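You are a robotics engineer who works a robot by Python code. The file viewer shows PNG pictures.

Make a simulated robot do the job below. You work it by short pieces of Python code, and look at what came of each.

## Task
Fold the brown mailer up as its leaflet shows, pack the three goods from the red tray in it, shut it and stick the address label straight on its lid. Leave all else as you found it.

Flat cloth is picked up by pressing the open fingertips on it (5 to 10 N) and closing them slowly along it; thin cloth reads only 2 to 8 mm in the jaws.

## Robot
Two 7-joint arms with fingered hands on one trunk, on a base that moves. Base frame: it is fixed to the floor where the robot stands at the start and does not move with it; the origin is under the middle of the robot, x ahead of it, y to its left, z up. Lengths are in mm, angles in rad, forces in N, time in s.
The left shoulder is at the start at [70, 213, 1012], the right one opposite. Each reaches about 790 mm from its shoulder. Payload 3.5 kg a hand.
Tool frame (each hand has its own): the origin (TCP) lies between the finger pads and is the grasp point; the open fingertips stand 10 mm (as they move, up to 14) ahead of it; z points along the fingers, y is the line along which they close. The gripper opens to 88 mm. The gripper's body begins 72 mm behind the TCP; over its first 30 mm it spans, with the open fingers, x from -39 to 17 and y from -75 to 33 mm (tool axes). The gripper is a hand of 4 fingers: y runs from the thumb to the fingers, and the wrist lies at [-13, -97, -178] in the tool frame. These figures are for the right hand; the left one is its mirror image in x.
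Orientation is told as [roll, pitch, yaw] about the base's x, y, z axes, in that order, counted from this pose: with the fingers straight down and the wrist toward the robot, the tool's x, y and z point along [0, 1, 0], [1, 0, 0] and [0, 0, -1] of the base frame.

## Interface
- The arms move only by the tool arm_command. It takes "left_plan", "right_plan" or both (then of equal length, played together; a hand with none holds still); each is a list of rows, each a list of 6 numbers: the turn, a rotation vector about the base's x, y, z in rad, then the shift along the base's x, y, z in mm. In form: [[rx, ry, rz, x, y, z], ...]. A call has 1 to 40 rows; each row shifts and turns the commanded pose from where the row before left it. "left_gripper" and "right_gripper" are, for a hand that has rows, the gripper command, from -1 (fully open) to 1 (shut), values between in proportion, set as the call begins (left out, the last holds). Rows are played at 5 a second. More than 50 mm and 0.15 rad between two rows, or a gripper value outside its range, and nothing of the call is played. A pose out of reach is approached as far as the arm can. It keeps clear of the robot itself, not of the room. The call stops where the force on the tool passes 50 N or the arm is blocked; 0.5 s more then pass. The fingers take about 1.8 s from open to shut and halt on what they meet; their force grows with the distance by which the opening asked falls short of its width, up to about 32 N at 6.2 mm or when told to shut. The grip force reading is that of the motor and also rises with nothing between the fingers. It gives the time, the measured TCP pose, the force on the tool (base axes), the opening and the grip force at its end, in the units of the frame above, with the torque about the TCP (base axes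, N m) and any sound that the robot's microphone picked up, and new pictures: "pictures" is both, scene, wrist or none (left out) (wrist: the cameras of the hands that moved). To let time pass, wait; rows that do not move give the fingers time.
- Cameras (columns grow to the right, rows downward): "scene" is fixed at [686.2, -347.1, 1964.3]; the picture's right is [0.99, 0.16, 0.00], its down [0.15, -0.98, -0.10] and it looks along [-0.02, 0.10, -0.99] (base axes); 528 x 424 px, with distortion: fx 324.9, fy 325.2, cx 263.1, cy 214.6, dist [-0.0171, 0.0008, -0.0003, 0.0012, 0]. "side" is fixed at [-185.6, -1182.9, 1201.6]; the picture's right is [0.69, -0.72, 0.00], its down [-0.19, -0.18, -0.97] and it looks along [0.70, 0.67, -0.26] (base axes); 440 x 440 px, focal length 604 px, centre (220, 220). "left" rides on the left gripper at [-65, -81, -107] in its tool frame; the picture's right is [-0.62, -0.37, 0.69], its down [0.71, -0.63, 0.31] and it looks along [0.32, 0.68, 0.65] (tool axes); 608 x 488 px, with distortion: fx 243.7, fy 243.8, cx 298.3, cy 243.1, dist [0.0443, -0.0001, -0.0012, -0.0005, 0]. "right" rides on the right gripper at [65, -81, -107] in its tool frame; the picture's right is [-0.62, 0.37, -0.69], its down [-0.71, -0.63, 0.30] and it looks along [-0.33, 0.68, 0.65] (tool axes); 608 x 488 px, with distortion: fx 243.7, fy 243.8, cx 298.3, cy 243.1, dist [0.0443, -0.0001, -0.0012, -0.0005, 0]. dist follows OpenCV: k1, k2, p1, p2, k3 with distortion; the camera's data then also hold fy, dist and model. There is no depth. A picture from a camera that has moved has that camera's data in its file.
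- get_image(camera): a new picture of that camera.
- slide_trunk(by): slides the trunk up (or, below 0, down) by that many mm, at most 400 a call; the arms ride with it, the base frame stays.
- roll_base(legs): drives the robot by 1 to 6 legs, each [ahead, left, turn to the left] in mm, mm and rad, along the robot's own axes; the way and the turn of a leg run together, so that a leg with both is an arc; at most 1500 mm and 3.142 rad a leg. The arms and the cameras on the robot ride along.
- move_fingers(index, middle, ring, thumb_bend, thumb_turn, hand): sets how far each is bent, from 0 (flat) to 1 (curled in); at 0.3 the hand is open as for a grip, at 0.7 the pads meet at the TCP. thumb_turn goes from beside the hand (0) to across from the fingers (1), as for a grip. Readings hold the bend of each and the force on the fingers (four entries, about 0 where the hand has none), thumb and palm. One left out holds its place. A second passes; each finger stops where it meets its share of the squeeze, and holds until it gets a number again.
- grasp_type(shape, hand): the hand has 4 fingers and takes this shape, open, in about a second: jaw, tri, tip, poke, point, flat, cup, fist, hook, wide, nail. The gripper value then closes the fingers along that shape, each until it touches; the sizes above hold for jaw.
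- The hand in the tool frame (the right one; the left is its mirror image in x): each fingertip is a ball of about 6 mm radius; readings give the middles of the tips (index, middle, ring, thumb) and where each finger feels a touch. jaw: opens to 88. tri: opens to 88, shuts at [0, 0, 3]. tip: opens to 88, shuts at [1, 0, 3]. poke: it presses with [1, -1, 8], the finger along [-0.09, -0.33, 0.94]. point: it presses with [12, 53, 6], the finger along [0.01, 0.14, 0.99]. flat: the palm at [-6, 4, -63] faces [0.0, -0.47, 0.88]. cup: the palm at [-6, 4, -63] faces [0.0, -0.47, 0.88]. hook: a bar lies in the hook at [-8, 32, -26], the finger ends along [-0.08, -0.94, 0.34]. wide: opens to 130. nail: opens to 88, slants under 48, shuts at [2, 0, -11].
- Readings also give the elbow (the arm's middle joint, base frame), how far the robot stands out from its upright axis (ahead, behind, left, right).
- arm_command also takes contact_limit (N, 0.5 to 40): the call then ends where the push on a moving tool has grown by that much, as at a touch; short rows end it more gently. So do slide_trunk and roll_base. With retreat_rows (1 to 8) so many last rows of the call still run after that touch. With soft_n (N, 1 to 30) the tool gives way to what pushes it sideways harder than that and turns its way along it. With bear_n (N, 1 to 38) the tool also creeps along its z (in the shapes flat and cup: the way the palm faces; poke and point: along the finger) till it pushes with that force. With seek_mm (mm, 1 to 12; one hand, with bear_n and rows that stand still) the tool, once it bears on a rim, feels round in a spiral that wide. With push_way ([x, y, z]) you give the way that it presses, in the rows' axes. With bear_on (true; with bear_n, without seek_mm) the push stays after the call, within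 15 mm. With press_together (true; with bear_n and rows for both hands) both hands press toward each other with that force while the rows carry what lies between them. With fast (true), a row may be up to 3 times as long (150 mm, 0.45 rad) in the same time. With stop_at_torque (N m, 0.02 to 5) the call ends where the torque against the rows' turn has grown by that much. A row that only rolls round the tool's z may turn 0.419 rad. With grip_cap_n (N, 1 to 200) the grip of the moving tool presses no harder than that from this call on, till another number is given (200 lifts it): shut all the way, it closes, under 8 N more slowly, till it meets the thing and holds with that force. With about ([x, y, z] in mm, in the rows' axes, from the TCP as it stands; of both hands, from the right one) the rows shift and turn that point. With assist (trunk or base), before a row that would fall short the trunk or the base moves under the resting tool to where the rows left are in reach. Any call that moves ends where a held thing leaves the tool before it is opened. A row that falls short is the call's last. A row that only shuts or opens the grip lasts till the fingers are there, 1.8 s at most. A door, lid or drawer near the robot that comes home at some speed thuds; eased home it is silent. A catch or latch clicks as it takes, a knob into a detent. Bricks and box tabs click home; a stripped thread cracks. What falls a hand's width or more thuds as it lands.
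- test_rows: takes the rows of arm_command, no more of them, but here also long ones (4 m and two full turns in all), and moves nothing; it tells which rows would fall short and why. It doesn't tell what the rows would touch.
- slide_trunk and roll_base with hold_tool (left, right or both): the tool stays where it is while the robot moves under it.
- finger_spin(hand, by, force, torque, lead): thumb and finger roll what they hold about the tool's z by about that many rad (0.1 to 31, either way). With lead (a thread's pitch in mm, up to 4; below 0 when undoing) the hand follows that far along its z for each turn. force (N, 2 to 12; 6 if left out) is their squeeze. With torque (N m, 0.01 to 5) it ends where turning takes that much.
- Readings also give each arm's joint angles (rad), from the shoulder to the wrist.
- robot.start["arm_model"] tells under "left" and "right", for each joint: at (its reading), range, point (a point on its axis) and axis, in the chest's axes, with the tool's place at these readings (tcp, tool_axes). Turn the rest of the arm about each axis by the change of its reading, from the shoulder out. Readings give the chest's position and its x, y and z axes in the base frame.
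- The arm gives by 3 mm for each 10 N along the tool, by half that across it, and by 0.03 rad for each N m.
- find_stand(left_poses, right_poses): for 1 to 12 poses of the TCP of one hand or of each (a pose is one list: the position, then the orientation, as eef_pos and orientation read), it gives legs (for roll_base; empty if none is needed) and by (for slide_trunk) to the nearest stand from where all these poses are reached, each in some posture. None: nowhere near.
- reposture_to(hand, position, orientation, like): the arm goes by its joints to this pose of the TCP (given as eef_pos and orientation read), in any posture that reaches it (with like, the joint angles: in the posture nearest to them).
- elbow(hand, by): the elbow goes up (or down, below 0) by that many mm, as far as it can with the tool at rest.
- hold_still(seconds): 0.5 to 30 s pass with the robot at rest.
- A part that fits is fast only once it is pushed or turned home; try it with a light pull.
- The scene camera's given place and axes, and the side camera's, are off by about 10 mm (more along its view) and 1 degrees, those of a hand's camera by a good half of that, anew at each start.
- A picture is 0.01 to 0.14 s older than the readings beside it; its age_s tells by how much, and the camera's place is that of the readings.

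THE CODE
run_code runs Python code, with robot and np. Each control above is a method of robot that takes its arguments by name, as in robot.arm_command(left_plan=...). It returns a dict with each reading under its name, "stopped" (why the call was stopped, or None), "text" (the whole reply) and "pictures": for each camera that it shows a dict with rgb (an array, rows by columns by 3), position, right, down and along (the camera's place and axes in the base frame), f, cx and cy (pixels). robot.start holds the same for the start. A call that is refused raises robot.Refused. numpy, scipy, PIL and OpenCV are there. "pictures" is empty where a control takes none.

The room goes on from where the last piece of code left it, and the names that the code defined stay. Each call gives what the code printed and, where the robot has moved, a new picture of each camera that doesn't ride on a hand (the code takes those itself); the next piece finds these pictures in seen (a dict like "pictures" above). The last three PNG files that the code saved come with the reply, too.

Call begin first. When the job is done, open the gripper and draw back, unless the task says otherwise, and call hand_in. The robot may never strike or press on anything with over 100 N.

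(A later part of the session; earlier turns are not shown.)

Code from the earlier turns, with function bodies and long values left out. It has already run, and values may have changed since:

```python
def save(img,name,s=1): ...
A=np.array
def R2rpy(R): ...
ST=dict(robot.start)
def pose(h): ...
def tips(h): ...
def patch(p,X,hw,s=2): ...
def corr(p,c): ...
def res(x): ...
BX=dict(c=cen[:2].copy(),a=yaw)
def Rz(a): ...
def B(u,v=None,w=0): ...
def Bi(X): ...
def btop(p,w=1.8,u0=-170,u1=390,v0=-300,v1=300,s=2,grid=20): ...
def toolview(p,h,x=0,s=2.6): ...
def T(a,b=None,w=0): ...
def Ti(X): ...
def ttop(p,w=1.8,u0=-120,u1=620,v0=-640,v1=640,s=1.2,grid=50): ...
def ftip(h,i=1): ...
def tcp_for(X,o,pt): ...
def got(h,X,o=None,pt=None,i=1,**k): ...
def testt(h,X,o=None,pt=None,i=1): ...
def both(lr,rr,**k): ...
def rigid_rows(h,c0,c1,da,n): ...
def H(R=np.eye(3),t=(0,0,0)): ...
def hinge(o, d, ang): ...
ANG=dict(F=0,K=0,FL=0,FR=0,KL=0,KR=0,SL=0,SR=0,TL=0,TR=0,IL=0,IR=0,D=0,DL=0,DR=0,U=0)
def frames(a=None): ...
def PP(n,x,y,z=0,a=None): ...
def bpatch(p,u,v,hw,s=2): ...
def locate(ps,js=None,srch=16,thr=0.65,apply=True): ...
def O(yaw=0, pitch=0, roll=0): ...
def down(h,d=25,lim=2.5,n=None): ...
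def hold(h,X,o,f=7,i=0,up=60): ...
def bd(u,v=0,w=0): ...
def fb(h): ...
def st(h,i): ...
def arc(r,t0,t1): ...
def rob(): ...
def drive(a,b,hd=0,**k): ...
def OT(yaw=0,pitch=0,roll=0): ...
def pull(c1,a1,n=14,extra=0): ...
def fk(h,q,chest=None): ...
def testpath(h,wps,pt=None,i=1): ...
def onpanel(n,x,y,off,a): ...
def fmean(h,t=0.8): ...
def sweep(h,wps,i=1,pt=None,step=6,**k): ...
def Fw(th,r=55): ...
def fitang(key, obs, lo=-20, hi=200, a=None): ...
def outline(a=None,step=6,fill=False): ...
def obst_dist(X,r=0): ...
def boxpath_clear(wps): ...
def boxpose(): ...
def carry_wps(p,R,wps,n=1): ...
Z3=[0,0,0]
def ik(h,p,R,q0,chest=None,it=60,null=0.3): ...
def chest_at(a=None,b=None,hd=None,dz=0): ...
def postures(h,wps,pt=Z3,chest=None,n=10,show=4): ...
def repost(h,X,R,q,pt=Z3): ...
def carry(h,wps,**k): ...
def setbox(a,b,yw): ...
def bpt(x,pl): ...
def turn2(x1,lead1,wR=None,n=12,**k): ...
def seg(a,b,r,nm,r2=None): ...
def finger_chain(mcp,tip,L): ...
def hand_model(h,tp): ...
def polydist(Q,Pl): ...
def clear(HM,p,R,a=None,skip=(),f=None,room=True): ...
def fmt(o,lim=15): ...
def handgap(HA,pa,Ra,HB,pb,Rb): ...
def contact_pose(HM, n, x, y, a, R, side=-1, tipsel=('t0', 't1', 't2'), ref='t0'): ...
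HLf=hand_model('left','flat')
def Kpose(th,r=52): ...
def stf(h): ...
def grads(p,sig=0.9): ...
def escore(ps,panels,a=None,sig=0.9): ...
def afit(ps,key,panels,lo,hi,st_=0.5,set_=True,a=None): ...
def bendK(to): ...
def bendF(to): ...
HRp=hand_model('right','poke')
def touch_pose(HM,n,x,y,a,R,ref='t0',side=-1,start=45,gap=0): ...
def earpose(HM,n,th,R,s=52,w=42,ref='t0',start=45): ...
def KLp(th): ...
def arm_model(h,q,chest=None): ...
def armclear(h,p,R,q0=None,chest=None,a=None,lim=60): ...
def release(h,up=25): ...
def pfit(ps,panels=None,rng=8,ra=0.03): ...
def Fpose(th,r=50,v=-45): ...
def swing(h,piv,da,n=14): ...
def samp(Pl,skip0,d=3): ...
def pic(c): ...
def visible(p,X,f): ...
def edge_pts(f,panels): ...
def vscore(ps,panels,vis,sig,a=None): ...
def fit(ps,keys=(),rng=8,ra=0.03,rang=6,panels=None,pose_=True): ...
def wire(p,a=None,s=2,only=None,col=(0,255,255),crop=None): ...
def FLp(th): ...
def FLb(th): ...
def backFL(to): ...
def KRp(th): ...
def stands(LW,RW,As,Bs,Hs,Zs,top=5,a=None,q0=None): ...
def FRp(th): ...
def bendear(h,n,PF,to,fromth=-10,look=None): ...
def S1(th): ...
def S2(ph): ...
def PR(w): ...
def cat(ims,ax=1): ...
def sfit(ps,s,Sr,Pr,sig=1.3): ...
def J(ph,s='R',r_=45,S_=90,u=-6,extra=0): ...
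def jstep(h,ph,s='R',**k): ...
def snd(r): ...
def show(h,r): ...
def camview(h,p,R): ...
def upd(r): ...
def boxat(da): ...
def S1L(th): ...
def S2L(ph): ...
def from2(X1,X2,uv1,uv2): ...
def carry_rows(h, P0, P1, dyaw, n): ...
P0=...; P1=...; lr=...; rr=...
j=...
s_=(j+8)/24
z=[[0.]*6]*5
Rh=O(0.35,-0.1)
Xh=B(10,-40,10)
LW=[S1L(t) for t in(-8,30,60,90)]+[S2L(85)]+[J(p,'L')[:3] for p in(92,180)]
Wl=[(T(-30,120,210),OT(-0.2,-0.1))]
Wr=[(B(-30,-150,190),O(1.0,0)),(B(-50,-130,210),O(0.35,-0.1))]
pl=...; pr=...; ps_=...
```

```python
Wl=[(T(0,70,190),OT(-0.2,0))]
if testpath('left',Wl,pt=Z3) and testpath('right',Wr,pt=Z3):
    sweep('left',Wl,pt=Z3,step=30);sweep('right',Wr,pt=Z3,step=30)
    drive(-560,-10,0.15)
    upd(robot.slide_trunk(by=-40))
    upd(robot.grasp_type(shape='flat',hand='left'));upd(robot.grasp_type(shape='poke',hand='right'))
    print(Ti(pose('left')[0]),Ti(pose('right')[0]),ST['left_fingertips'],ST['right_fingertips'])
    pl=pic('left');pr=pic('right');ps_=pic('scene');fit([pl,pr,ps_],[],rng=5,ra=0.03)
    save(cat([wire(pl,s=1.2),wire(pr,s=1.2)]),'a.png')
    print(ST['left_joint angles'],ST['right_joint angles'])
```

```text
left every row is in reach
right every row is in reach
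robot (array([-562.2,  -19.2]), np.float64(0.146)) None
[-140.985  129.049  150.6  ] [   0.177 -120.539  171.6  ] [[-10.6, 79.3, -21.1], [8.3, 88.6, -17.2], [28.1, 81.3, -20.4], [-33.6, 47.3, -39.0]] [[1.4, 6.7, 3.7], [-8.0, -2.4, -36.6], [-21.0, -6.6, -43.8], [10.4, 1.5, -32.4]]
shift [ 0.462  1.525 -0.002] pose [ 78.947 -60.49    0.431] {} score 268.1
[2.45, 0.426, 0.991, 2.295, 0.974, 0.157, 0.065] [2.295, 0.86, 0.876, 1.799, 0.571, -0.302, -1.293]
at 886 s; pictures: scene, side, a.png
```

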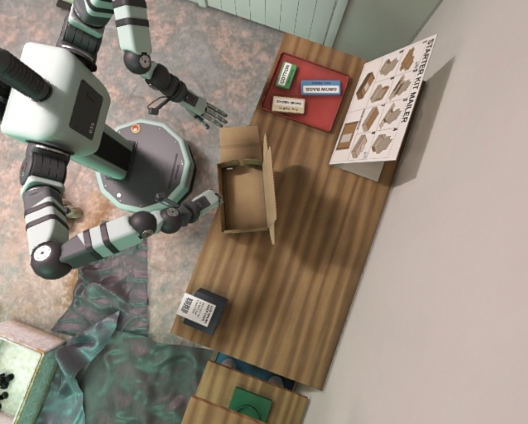

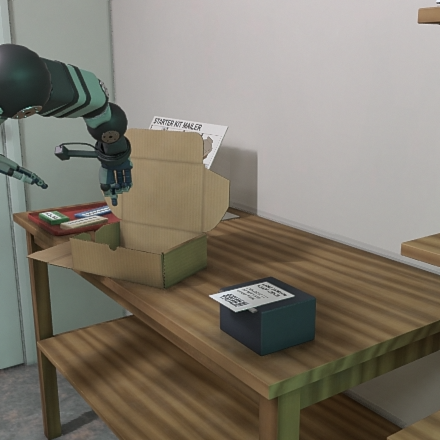

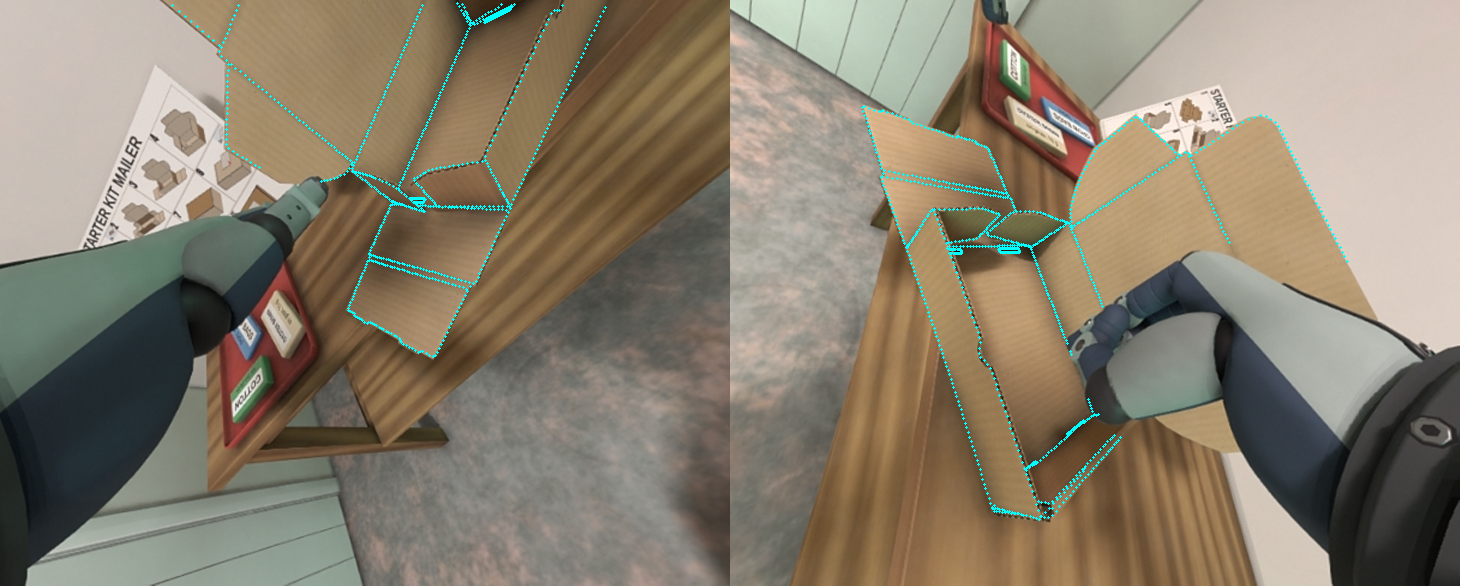

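```python
p8,R8,_=S1L(-8);bk=bd(-50,56,0)
Wl=[(p8+bk+A([0,0,190]),O(-0.85,-0.35)),(p8+bk+A([0,0,100]),O(-0.85,-0.55)),(p8+bk,R8),(p8,R8)]
def pathclear(h,HM,W,a=None,n=6,skip=(),lim=30,arm=True):
    p0,R0=pose(h);q=A(ST[h+'_joint angles'])
    from scipy.spatial.transform import Rotation as Rot
    for k,w in enumerate(W):
        best={};mm=9;ee=0
        for s in np.linspace(0,1,n+1)[1:]:
            p=p0+(w[0]-p0)*s;R=Rot.from_rotvec(Rot.from_matrix(w[1]@R0.T).as_rotvec()*s).as_matrix()@R0
            o=clear(HM,p,R,a,skip)
            if arm:
                q,e,m,_=ik(h,p,R,q,it=12);mm=min(mm,m);ee=max(ee,e)
                o2=clear(arm_model(h,q),np.zeros(3),np.eye(3),a);o={n_:min(o[n_],o2[n_],key=lambda t:t[0]) for n_ in o}
            for n_,v in o.items():
                if n_ not in best or v[0]<best[n_][0]: best[n_]=v
        print(k,Bi(w[0]).round(),fmt(best,lim),'| err',round(ee),'m',round(mm,2));p0,R0=w[0],w[1]
pathclear('left',HLf,Wl)
full=Wl+[PR(S1L(t)) for t in(0,30,60,90)]+[PR(S2L(85))]+[J(p,'L')[:2] for p in(92,180)]
testpath('left',full,pt=Z3)
o=postures('left',full)
Rh=O(0.35,-0.1)
pathclear('right',HRp,[(B(10,-40,130),Rh),(B(10,-40,10),Rh)],skip=('t0',))
```

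```text
0 [-121.  340.   93.]  | err 11 m 0.0
1 [-121.  340.    3.]  | err 0 m 0.0
2 [-121.  340.  -97.] IL:18(t1) | err 0 m 0.22
3 [-71. 284. -97.] IL:21(f1) | err 0 m 0.47
left ([1, 2, 3, 4, 5, 6, 7, 8, 9, 10, 11], 'left hand would fall short: row 1 (row 1: joint 4 at its end (1 is at the shoulder); short by 34.0 mm and 0.192 rad; another posture of the arm reaches the last pose; with assist the robot looks for a place from which the rows are in reach)')
0 [ 10. -40. 130.]  | err 0 m 0.72
1 [ 10. -40.  10.] base:8(f0) table:10(f0) F:25(cam) | err 0 m 0.93
at 886 s; pictures: scene, side
```

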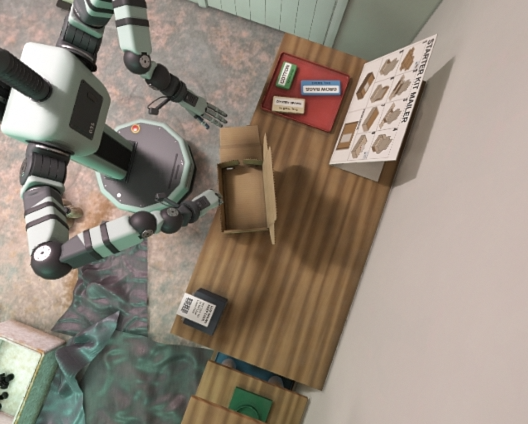

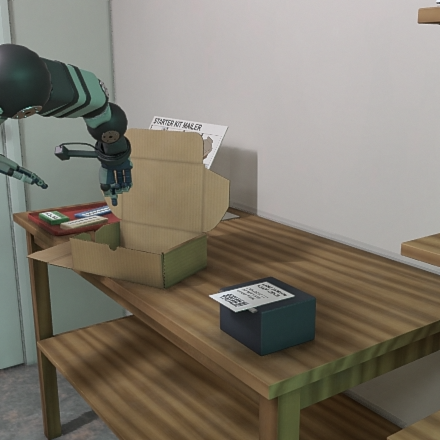

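```python
bk=bd(-5,80,0)
Wl=[(B(-60,330,130),O(-1.0,-0.1)),(p8+bk+A([0,0,120]),O(-1.15,-0.35)),(p8+bk,O(-1.0,-0.68)),(p8,R8)]
pathclear('left',HLf,Wl)
full=Wl+[PR(S1L(t)) for t in(0,30,60,90)]+[PR(S2L(85))]+[J(p,'L')[:2] for p in(92,180)]
testpath('left',full,pt=Z3)
o=postures('left',full)
```

```text
0 [-60. 330. 130.]  | err 0 m 0.22
1 [-76. 364.  23.]  | err 0 m 0.34
2 [-76. 364. -97.] IL:25(t0) | err 0 m 0.42
3 [-71. 284. -97.] IL:21(f1) | err 0 m 0.58
left every row is in reach
bad 0 margin 0.39 q0 [ 1.88  1.09  1.43  2.12  0.91  0.06 -1.22] q1 [ 1.81  0.14  0.87  1.13  0.3  -0.53 -1.45] elbow [-404.  468.  336.] [-236.  262.  342.]
bad 0 margin 0.38 q0 [ 2.21  1.03  1.    2.14  0.7   0.02 -1.16] q1 [ 1.82  0.14  0.85  1.14  0.28 -0.53 -1.43] elbow [-410.  459.  381.] [-236.  261.  344.]
bad 0 margin 0.32 q0 [ 2.65  0.57  0.19  2.15 -0.   -0.03 -0.97] q1 [ 1.82  0.13  0.83  1.14  0.26 -0.53 -1.41] elbow [-401.  374.  498.] [-236.  260.  345.]
bad 0 margin 0.3 q0 [ 2.67  0.33 -0.04  2.15 -0.32 -0.02 -0.88] q1 [ 1.83  0.13  0.83  1.14  0.25 -0.53 -1.41] elbow [-384.  317.  526.] [-236.  259.  346.]
at 886 s; pictures: scene, side
```

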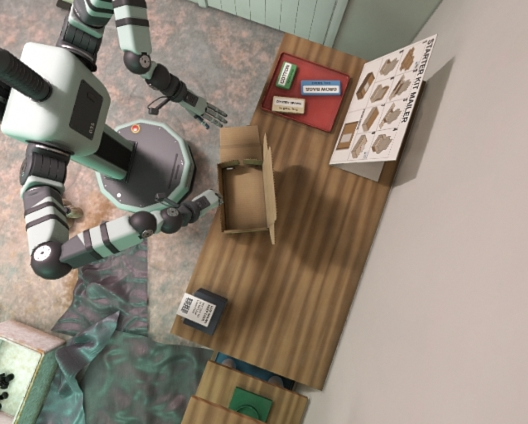

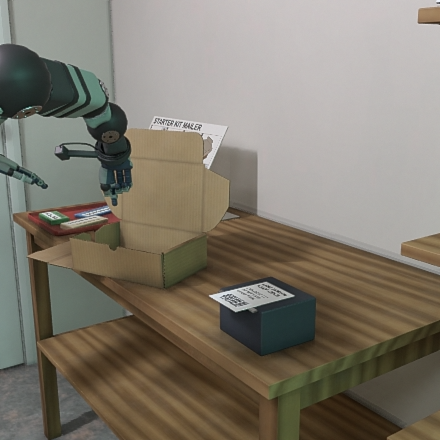

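```python
sweep('right',[(B(5,-40,130),Rh),(B(3,-35,70),Rh)],i=0,step=25)
hold('right',B(3,-35,0),Rh,f=22,up=50)
sweep('left',Wl[:3],pt=Z3,step=25);stf('left')
pl=pic('left');pr=pic('right');ps_=pic('scene');fit([pl,pr,ps_],[],rng=5,ra=0.03)
p8,R8,_=S1L(-8)
sweep('left',[(p8,R8)],pt=Z3,step=12);stf('left')
pl=pic('left')
save(cat([wire(pl,s=1.2),wire(pr,s=1.2)]),'a.png')
```

```text
right holds [ -0.428 -37.374   9.359] [-2.8, -2.6, 23.3] None
l F [-0.3 -0.5 -0.2] ff [0.0, 0.0, 0.0, 0.0, 0.0, 0.0]
shift [ 8.9    2.538 -0.012] pose [ 85.971 -54.463   0.419] {} score 249.4
l F [-0.1 -0.3  1.4] ff [0.0, 0.0, 0.1, 0.0, 0.1, 0.1]
at 901 s; pictures: scene, side, a.png
```

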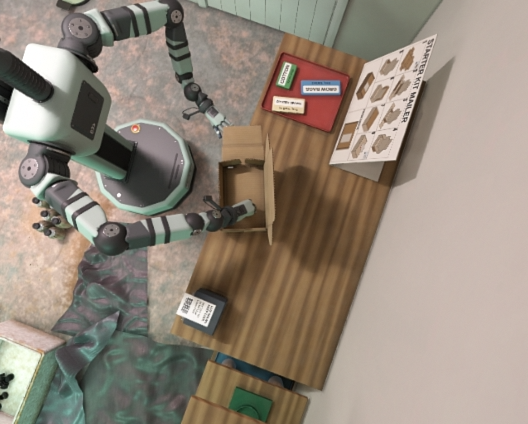

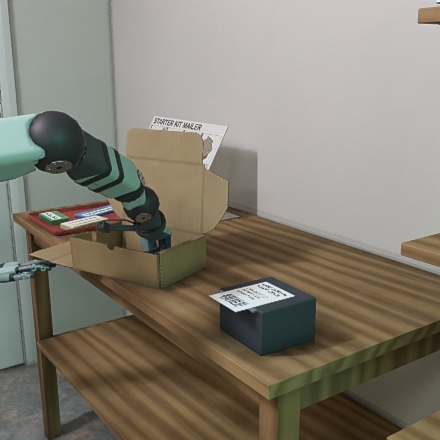

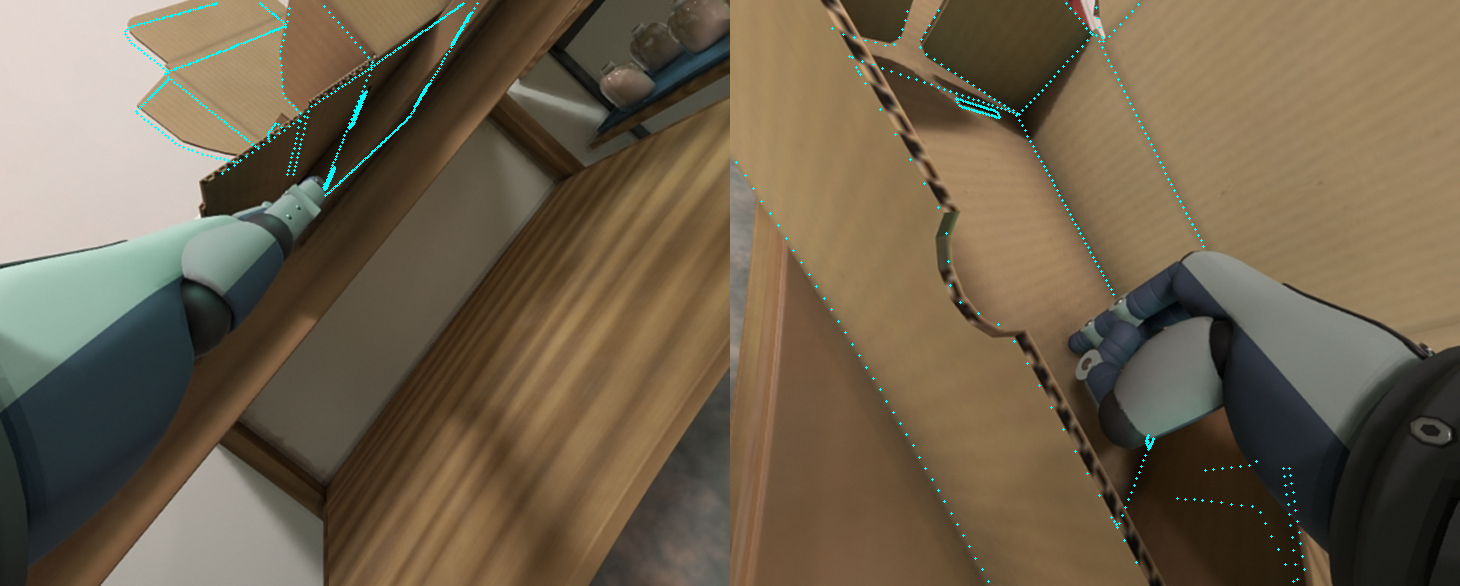

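```python
ps_=pic('scene');pr=pic('right');fit([pr,ps_],[],rng=5,ra=0.02);print(Bi(tips('right')[0]))
for th in (15,30,45,60):
    sweep('left',[PR(S1L(th-7.5)),PR(S1L(th))],pt=Z3,step=6);print(th,end=' ');st('left',1)
    if np.abs(fb('left')).max()>8: break
ANG.update(S1L(th)[2]);ANG.update(FL=83,KL=80)
pl=pic('left');pr=pic('right');ps_=pic('scene')
sfit([pl,pr],'L',np.arange(50,70,1.),np.arange(6,40,3.));fit([pl,pr,ps_],['F'],rng=4,ra=0.02,rang=3)
save(cat([wire(pl,s=1.2),wire(pr,s=1.2)]),'a.png');save(wire(ps_,s=4,crop=(150,90,350,280)),'b.png')
```

```text
shift [-10.6     5.062  -0.017] pose [ 74.228 -54.156   0.403] {} score 155.0
[  8.014 -41.405  10.031]
15 l tip [-21.4 246.   35.1] F [-0.4  0.4 -0.9] ff [0.1, 0.7, 0.1, 0.0, 0.1, 0.1] touch [ 0.2 -7.5  5.1] 
30 l tip [-19.4 224.4  68.2] F [ 0.   0.5 -1.4] ff [1.1, 0.0, 0.1, 0.0, 0.0, 0.0] touch None 
45 l tip [-19.8 201.7  96. ] F [-0.1  1.   0.5] ff [1.0, 0.1, 0.0, 0.0, 0.0, 0.1] touch None 
60 l tip [-15.7 175.8 112.5] F [ 0.9 -0.2 -0.2] ff [0.1, 0.7, 0.0, 0.1, 0.1, 0.0] touch [-1.3 -7.9  2.5] 
S 60.0 phi 39.0 [(np.float64(4.7), np.float64(60.0), np.float64(39.0)), (np.float64(4.7), np.float64(64.0), np.float64(39.0)), (np.float64(4.6), np.float64(65.0), np.float64(39.0))]
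shift [-7.7   -6.08  -0.004] pose [ 69.525 -62.766   0.399] {'F': 85.7} score 202.5
at 910 s; pictures: scene, side, a.png, b.png
```

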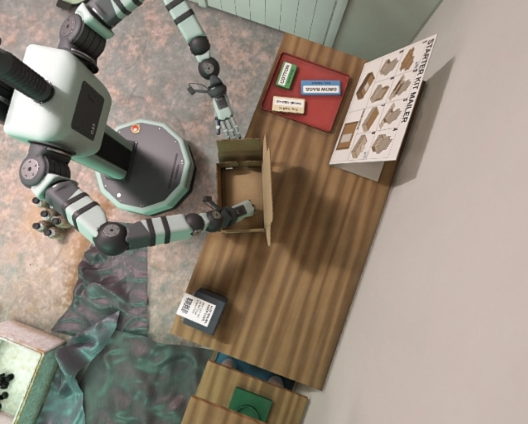

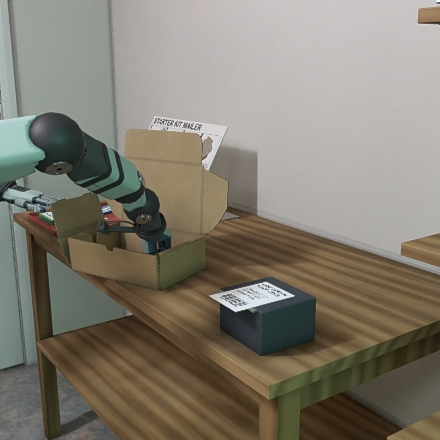

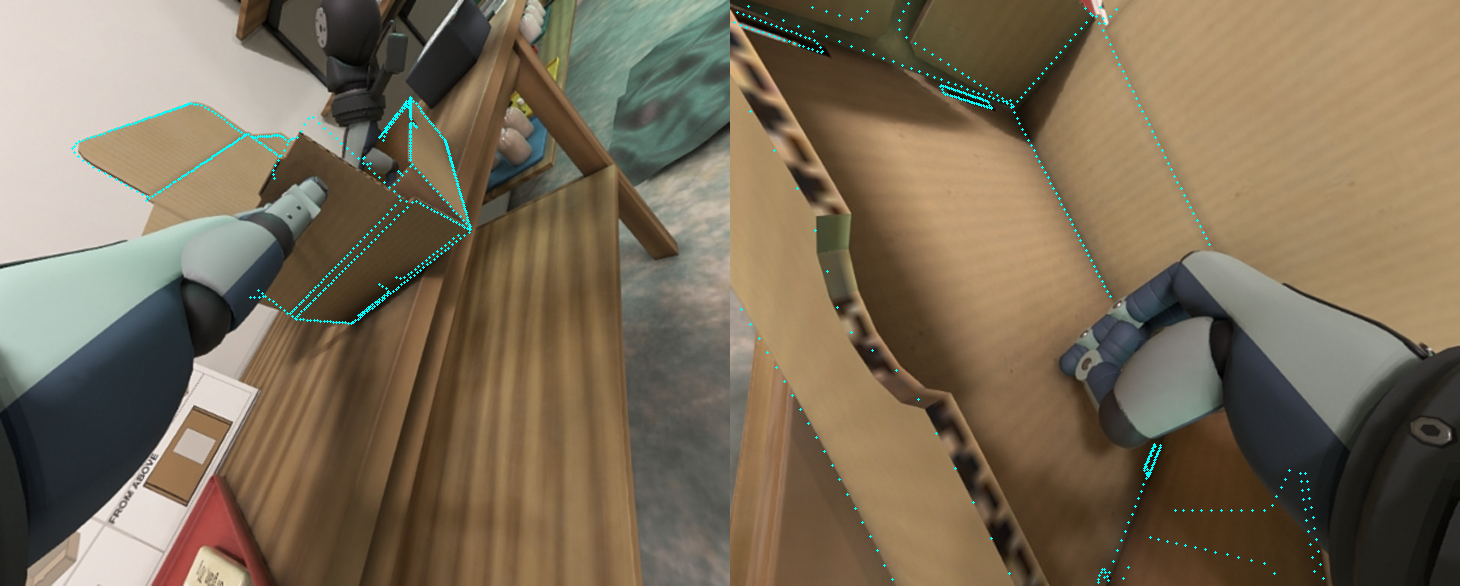

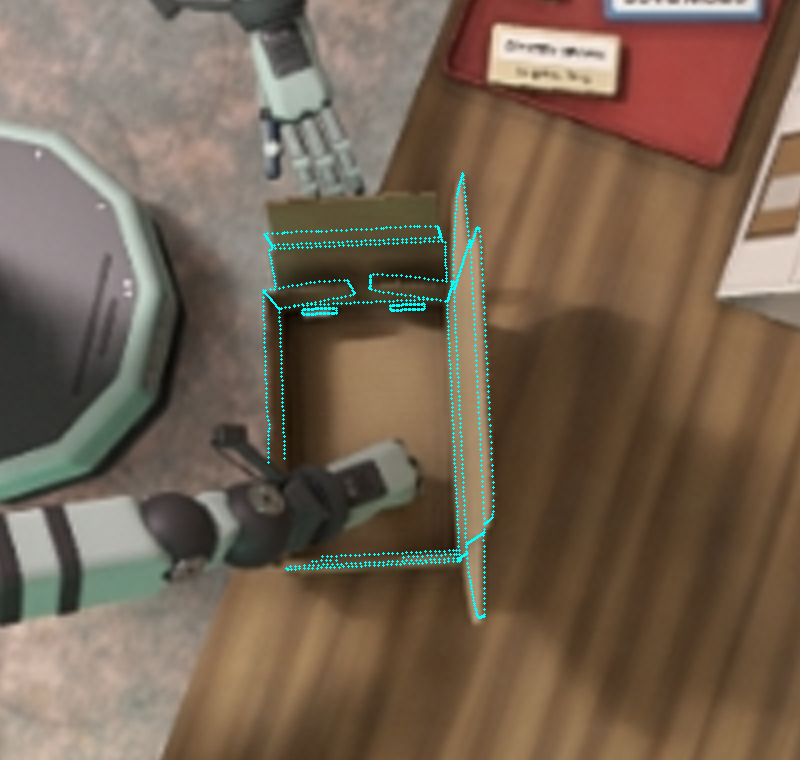

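```python
fmean('right');print(ST['right_fingertips'],ST['right_bend'],Bi(pose('right')[0]),R2rpy(Rz(-BX['a'])@pose('right')[1]));st('right',0);print(ST.get('right_still pressing with'),ST['right_touch'])
print(fmt(clear(hand_model('right',ST['right_fingertips']),*pose('right')),30))
print(ST['left_fingertips'])
```

```text
[[3.3, -10.4, -3.7], [-6.5, -3.1, -40.2], [-21.2, -6.2, -46.2], [5.1, -3.3, -33.9]] [0.77, 0.93, 0.95, 1.0, 1.0] [ 16.945 -39.057   6.5  ] [ 0.002 -0.112  0.378]
r tip [  5.7 -40.    9. ] F [-0.2  0.4 22.5] ff [22.6, 0.1, 0.0, 0.0, 0.0, 0.0] touch [-1.1  2.8 -5.8] 
22 [[6.3, -11.0, 2.1], None, None, None]
base:1(t0) table:3(t0) F:19(cam)
[[-10.4, 81.0, -20.8], [9.4, 88.7, -18.2], [28.1, 81.3, -20.4], [-33.6, 47.3, -39.0]]
at 911 s; pictures: scene, side
```

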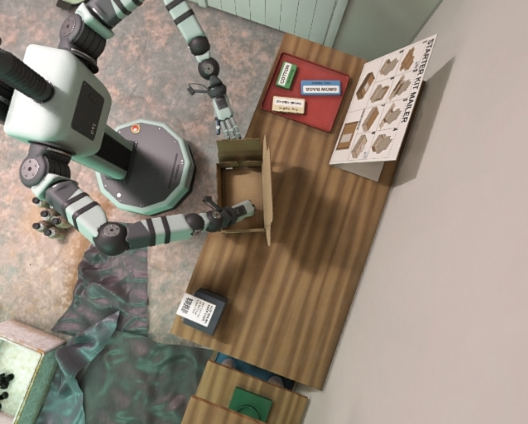

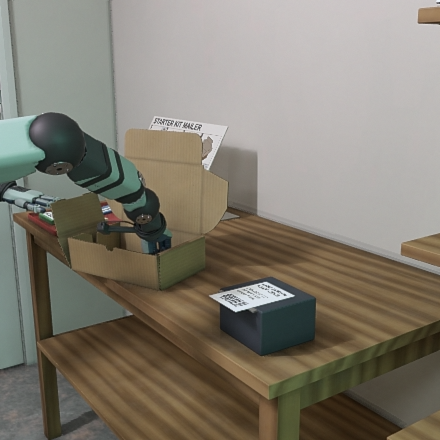

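```python
fmean('right',2);print(ST['right_fingertips'][0],Bi(pose('right')[0]));st('right',0)
pl=pic('left');pr=pic('right');ps_=pic('scene')
ANG.update(SL=55,TL=8,IL=8)
def sfit2(ps,s,Sr,Pr,sig=1.5):
    pn=['S'+s,'I'+s];best=[]
    for S_ in Sr:
        for ph in Pr:
            a={'S'+s:S_,'T'+s:ph/2,'I'+s:ph/2};f=frames(a);X,_=edge_pts(f,pn)
            vis=[visible(p,X,f) for p in ps];best.append((vscore(ps,pn,vis,sig,a),S_,ph))
    best.sort(reverse=True);_,S_,ph=best[0];ANG.update({'S'+s:float(S_),'T'+s:ph/2,'I'+s:ph/2});print([np.round(b,1).tolist() for b in best[:4]])
sfit2([pl,ps_],'L',np.arange(46,66,2.),np.arange(4,32,3.));fit([pl,pr,ps_],['F'],rng=3,ra=0.02,rang=3)
save(cat([wire(pl,s=1.2),wire(ps_,s=3,crop=(150,90,350,280))]),'a.png')
```

```text
[3.3, -10.4, -3.7] [ 16.945 -39.057   6.8  ]
r tip [  5.7 -40.    9.3] F [ 0.4 -1.1 21.8] ff [22.7, 0.1, 0.0, 0.0, 0.0, 0.1] touch [-1.5  3.2 -6.2] 
[[19.4, 62.0, 10.0], [19.2, 60.0, 16.0], [18.9, 58.0, 19.0], [18.8, 60.0, 13.0]]
shift [ 0.188 -1.86  -0.003] pose [ 70.42  -64.408   0.396] {'F': 85.8} score 221.6
at 913 s; pictures: scene, side, a.png
```

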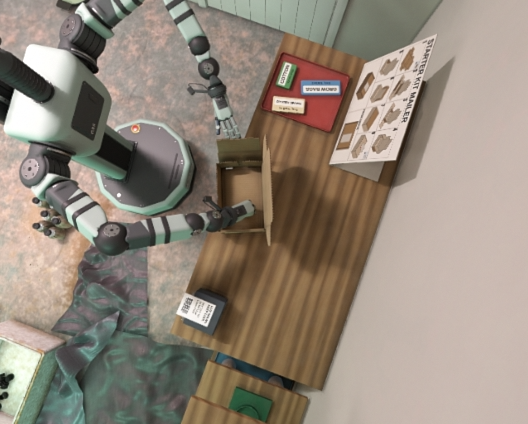

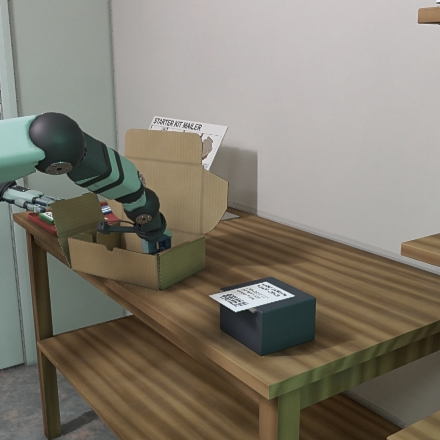

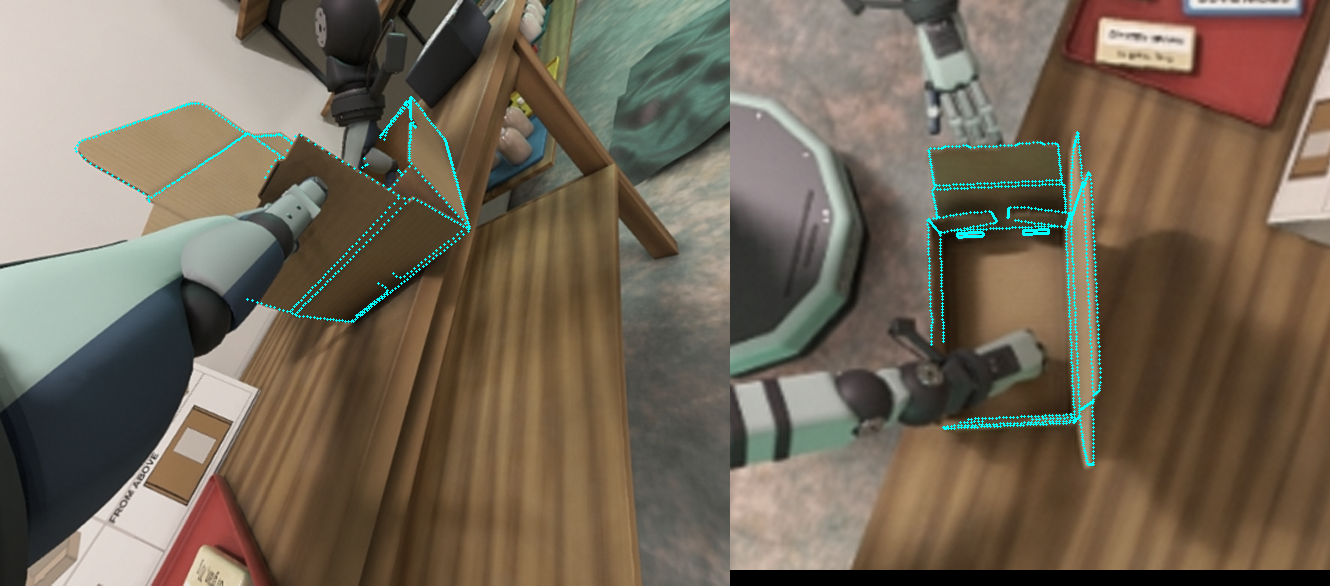

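```python
for th in (70,80,90):
    sweep('left',[PR(S1L(th-5)),PR(S1L(th))],pt=Z3,step=5);print(th,end=' ');st('left',1)
    if np.abs(fb('left')).max()>8: break
for ph in (40,):
    sweep('left',[PR(S2L(ph-7.5)),PR(S2L(ph))],pt=Z3,step=4);print(ph,end=' ');st('left',1)
ANG.update(FL=89,KL=89)
pl=pic('left');pr=pic('right');ps_=pic('scene')
sfit2([pl,ps_],'L',np.arange(80,94,2.),np.arange(24,60,3.));fit([pl,pr,ps_],['F','K'],rng=4,ra=0.02,rang=4)
save(cat([wire(pl,s=1.2),wire(ps_,s=3,crop=(150,90,350,280))]),'a.png');save(wire(pr,s=1.5),'b.png')
```

```text
70 l tip [-13.9 150.7 125.1] F [-1.3  0.2  1. ] ff [0.0, 1.0, 0.0, 0.0, 0.0, 0.0] touch [-0.5 -6.5  1.8] 
80 l tip [ -7.6 131.6 121.7] F [-0.6  0.6  0. ] ff [0.0, 0.8, 0.0, 0.1, 0.0, 0.1] touch [-1.9 -7.8  0.8] 
90 l tip [ -4.4 108.3 127.1] F [0.2 1.2 1. ] ff [0.0, 1.4, 0.0, 0.1, 0.0, 0.0] touch [-3.5 -7.3  0.4] 
40 l tip [ -6.1  99.5 121.4] F [-0.3  1.6  0.9] ff [0.0, 2.5, 0.0, 0.0, 0.0, 0.0] touch [-1.3 -6.5  0.1] 
[[17.9, 88.0, 42.0], [17.5, 88.0, 39.0], [17.3, 92.0, 36.0], [17.1, 90.0, 39.0]]
shift [ 0.13  -0.17  -0.008] pose [ 70.605 -64.514   0.388] {'F': 87.8, 'K': 85.4} score 197.2
at 919 s; pictures: scene, side, a.png, b.png
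```

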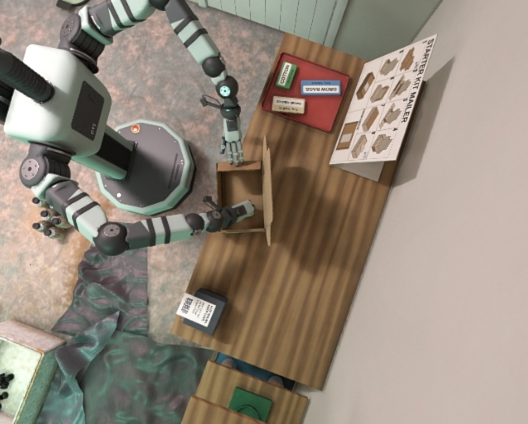

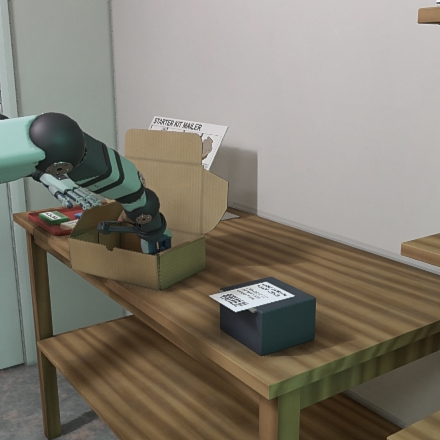

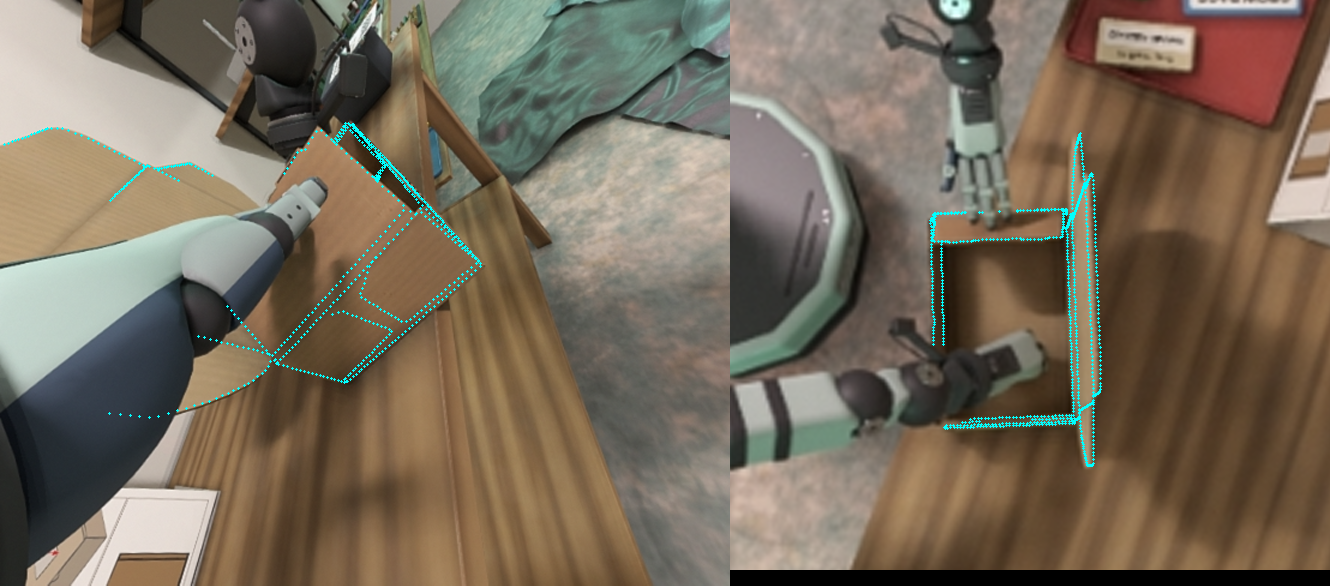

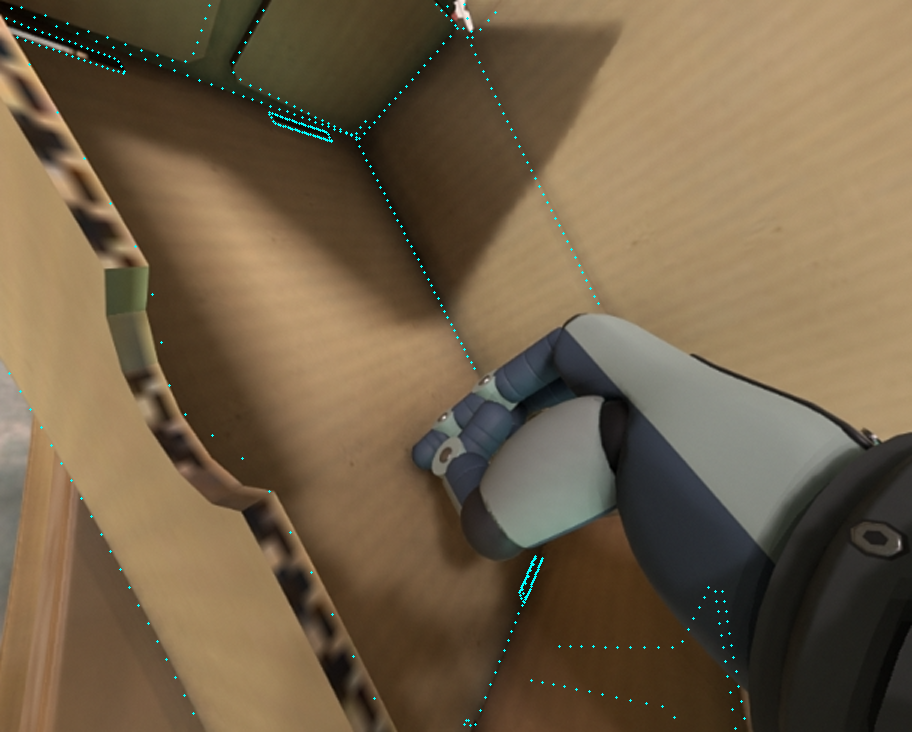

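```python
for ph in (55,70,85):
    sweep('left',[PR(S2L(ph-7.5)),PR(S2L(ph))],pt=Z3,step=4);print(ph,end=' ');st('left',1)
    if np.abs(fb('left')).max()>9: break
ANG.update(SL=89,TL=42.5,IL=42.5)
X0=B(0,68,88)
for b,pit in ((0.08,-0.02),(0.16,0.02),(0.23,0.06),(0.3,0.1)):
    r=upd(robot.move_fingers(hand='left',index=b,middle=b,ring=b))
    sweep('left',[(X0,O(-1.571,pit))],i=1,step=4);print(b,end=' ');st('left',1)
sweep('left',[(B(0,68,86),O(-1.571,0.18))],pt=[9,50,3],step=4);st('left',1)
print(Bi(pose('left')[0]),handgap(hand_model('left',ST['left_fingertips']),*pose('left'),HRp,*pose('right')))
pl=pic('left');ps_=pic('scene')
sfit2([pl,ps_],'L',np.arange(74,94,2.),np.arange(76,106,3.))
save(cat([wire(pl,s=1.2),wire(ps_,s=3,crop=(150,90,350,280))]),'a.png')
```

```text
55 l tip [ -2.2  86.4 110.3] F [-1.7  2.3  1.9] ff [0.1, 2.6, 0.0, 0.1, 0.0, 0.0] touch [ 0.2 -1.9 -2.8] 
70 l tip [  0.4  78.8 103. ] F [-0.7  1.3  1.4] ff [0.1, 2.0, 0.0, 0.1, 0.0, 0.0] touch [ 1.1 -3.  -4. ] 
85 l tip [-0.8 74.3 92.8] F [0.4 0.5 2. ] ff [0.0, 2.0, 0.0, 0.0, 0.1, 0.1] touch [ 0.9 -2.2 -3.4] 
0.08 l tip [ 0.3 72.4 82.5] F [-0.8  1.   2.1] ff [0.0, 1.9, 0.1, 0.0, 0.0, 0.0] touch [ 0.3 -0.3 -3.9] 
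0.16 l tip [ 0.7 69.2 86.3] F [-0.4  0.1  1. ] ff [0.5, 0.1, 1.2, 0.0, 0.0, 0.0] touch None 
0.23 l tip [ 3.  66.7 86.7] F [-0.5  0.3  1.3] ff [0.0, 0.6, 1.0, 0.1, 0.0, 0.0] touch [ 0.1  0.7 -4.9] 
0.3 l tip [-0.2 67.1 89.5] F [ 1.7 -1.   1.2] ff [0.3, 0.2, 1.0, 0.0, 0.0, 0.0] touch [-0.8 -0.  -6.5] 
l tip [ 2.  40.6 87.4] F [ 1.1 -0.1  1.3] ff [1.0, 0.0, 0.0, 0.0, 0.0, 0.0] touch None 
[ -8.218 118.392  96.5  ] (55, np.str_('t1'), np.str_('palm'))
[[17.7, 92.0, 91.0], [17.7, 88.0, 91.0], [16.8, 90.0, 91.0], [16.8, 92.0, 88.0]]
at 935 s; pictures: scene, side, a.png
```

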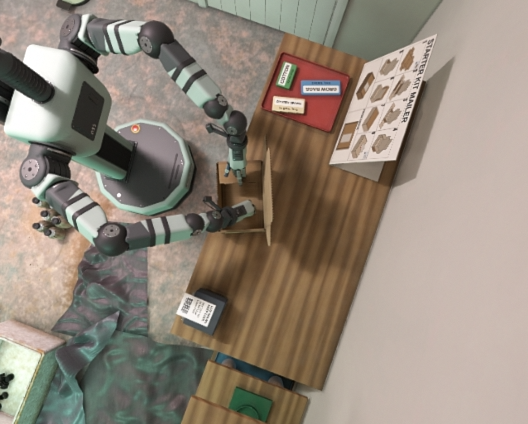

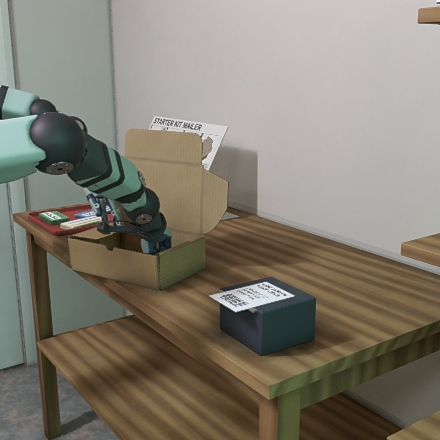

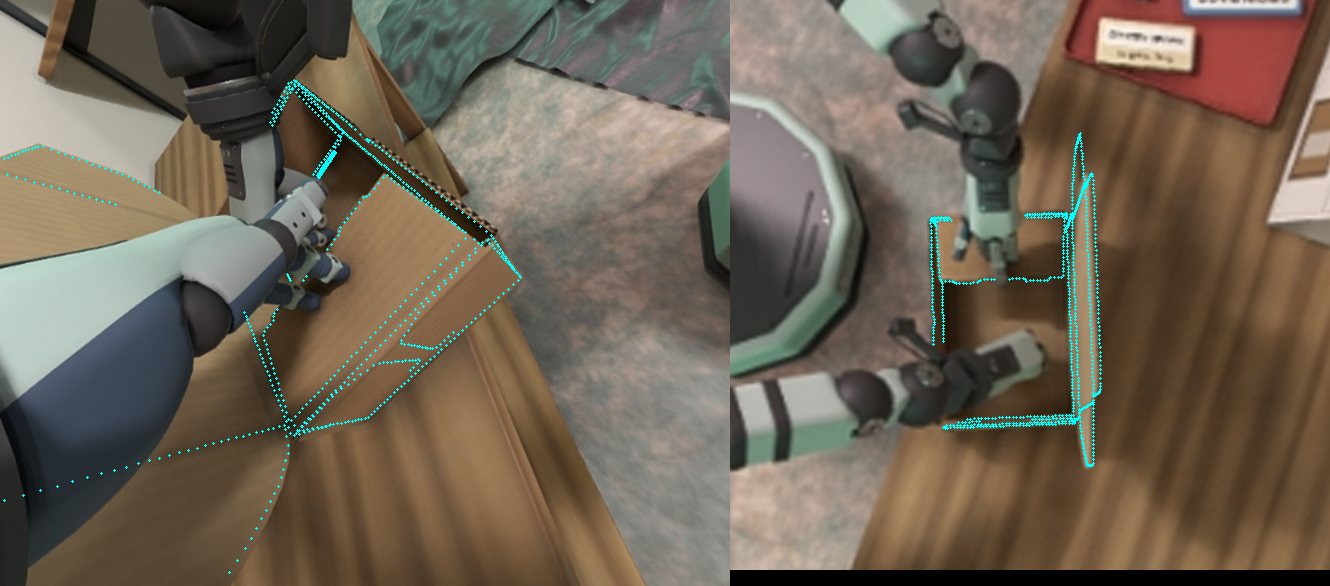

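```python
print(ST['left_fingertips'],ST['left_bend'],Bi(tips('left')).round())
r=upd(robot.move_fingers(hand='left',middle=0.3));print(r['left_fingertips'],r['left_bend']);st('left',1)
if r['left_fingertips'][1][1]<60:
    r=upd(robot.grasp_type(shape='jaw',hand='left'));print(r['left_fingertips'],r['left_gripper_width']);st('left',1)
    sweep('left',[(B(0,68,86),O(-1.571,-0.1)),(B(0,68,85),O(-1.571,-0.35))],pt=[9,50,3],step=4);st('left',1)
    print(Bi(tips('left')).round())
pl=pic('left');ps_=pic('scene')
save(cat([wire(pl,s=1.2),wire(ps_,s=3,crop=(150,90,350,280))]),'a.png')
```

```text
[[-5.4, 48.0, 2.7], [10.3, 78.1, -5.3], [22.5, 49.1, 0.9], [-33.6, 47.3, -39.0]] [0.31, 0.09, 0.31, 0.33, 0.15] [[-14.  72.  85.]
 [  2.  41.  87.]
 [ 14.  70.  87.]
 [-42.  65. 126.]]
[[-6.2, 46.4, 4.0], [10.8, 72.6, -1.7], [22.5, 49.1, 0.9], [-33.6, 47.3, -39.0]] [0.32, 0.13, 0.31, 0.33, 0.15]
l tip [ 2.1 46.6 84.8] F [ 0.4 -1.5  0.5] ff [0.4, 0.9, 0.1, 0.0, 0.0, 0.0] touch [-0.9  2.9 -5.3]
at 936 s; pictures: scene, side, a.png
```

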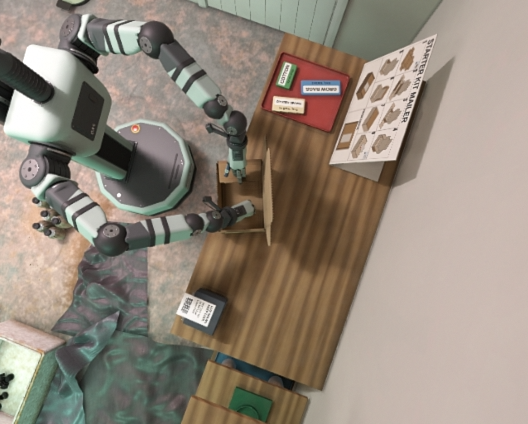

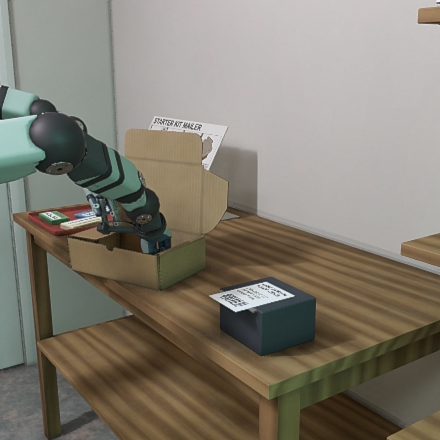

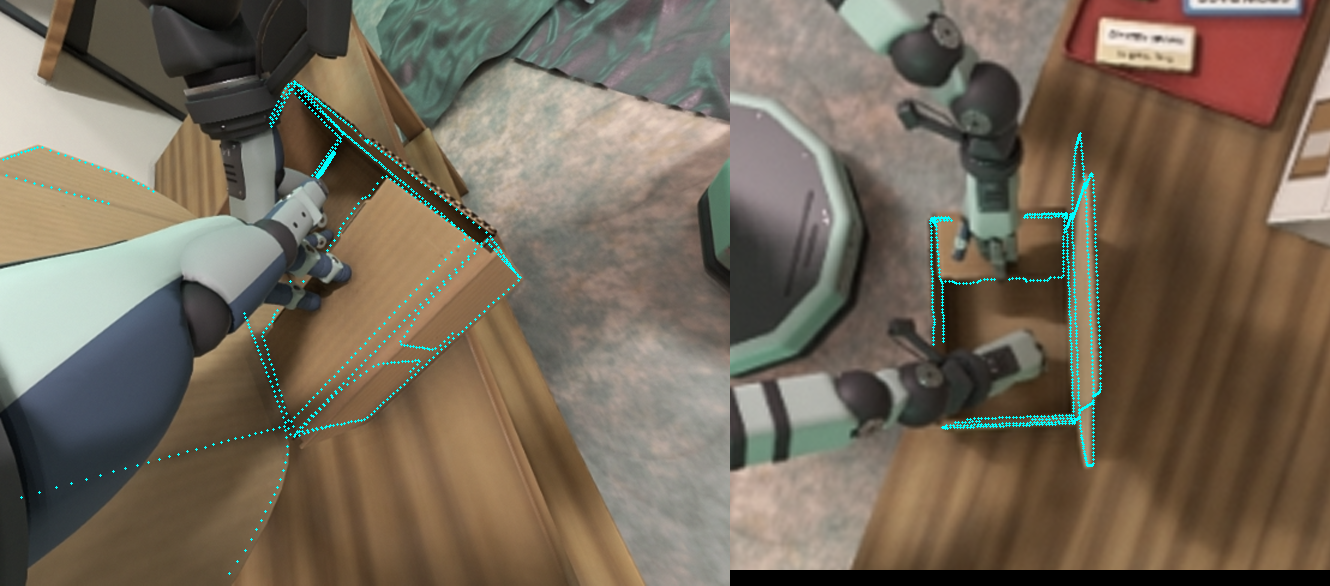

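```python
sweep('left',[(B(0,67,86),O(-1.571,-0.2))],pt=[9,50,3],step=4);st('left',1)
for k in range(3):
    r=upd(robot.move_fingers(hand='left',middle=0.3));print(r['left_fingertips'],r['left_bend'])
    if r['left_fingertips'][1][1]<57: break
if r['left_fingertips'][1][1]<60:
    sweep('left',[(B(0,67,86),O(-1.571,0.18))],pt=[9,50,3],step=4);st('left',1)
    r=upd(robot.grasp_type(shape='jaw',hand='left'));print(r['left_fingertips'],r['left_gripper_width']);st('left',1)
    sweep('left',[(B(0,68,86),O(-1.571,-0.1)),(B(0,68,85),O(-1.571,-0.35))],pt=[9,50,3],step=4);st('left',1)
    print(Bi(tips('left')).round())
pl=pic('left');ps_=pic('scene')
save(cat([wire(pl,s=1.2),wire(ps_,s=3,crop=(150,90,350,280))]),'a.png')
```

```text
l tip [-1.7 49.6 91.5] F [0.2 0.9 0.5] ff [0.9, 0.0, 0.0, 0.0, 0.0, 0.0] touch None 
[[-4.0, 47.4, 2.8], [9.4, 65.1, 1.8], [22.5, 49.1, 0.9], [-33.6, 47.3, -39.0]] [0.31, 0.18, 0.31, 0.33, 0.15]
[[-4.5, 50.5, 3.0], [8.9, 60.5, 2.9], [22.5, 49.1, 0.9], [-33.6, 47.3, -39.0]] [0.3, 0.22, 0.31, 0.33, 0.16]
[[-3.3, 47.4, 2.7], [8.9, 54.5, 2.5], [22.5, 49.1, 0.9], [-33.4, 48.3, -40.3]] [0.31, 0.27, 0.31, 0.33, 0.15]
l tip [ 0.7 67.9 86. ] F [ 1.4 -1.3  0.6] ff [0.0, 1.2, 0.0, 0.0, 0.0, 0.1] touch [-2.1 -2.5 -7.5] 
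[[-5.0, 50.4, 2.0], [8.8, 50.5, 3.0], [23.0, 50.2, 0.2], [-10.0, -44.4, 3.7]] 83.5
l tip [-0.  66.9 85.6] F [ 0.4 -0.1  0.4] ff [0.0, 0.7, 0.0, 0.0, 0.1, 0.0] touch [-0.7 -0.1 -6.4] 
l tip [ 0.7 67.6 85.3] F [0.8 0.1 1.2] ff [0.1, 1.0, 0.0, 0.1, 0.0, 0.1] touch [-0.6 -3.1 -6.1] 
[[-13.  68.  86.]
 [  1.  68.  85.]
 [ 15.  69.  88.]
 [ -7. 162.  53.]]
at 947 s; pictures: scene, side, a.png
```

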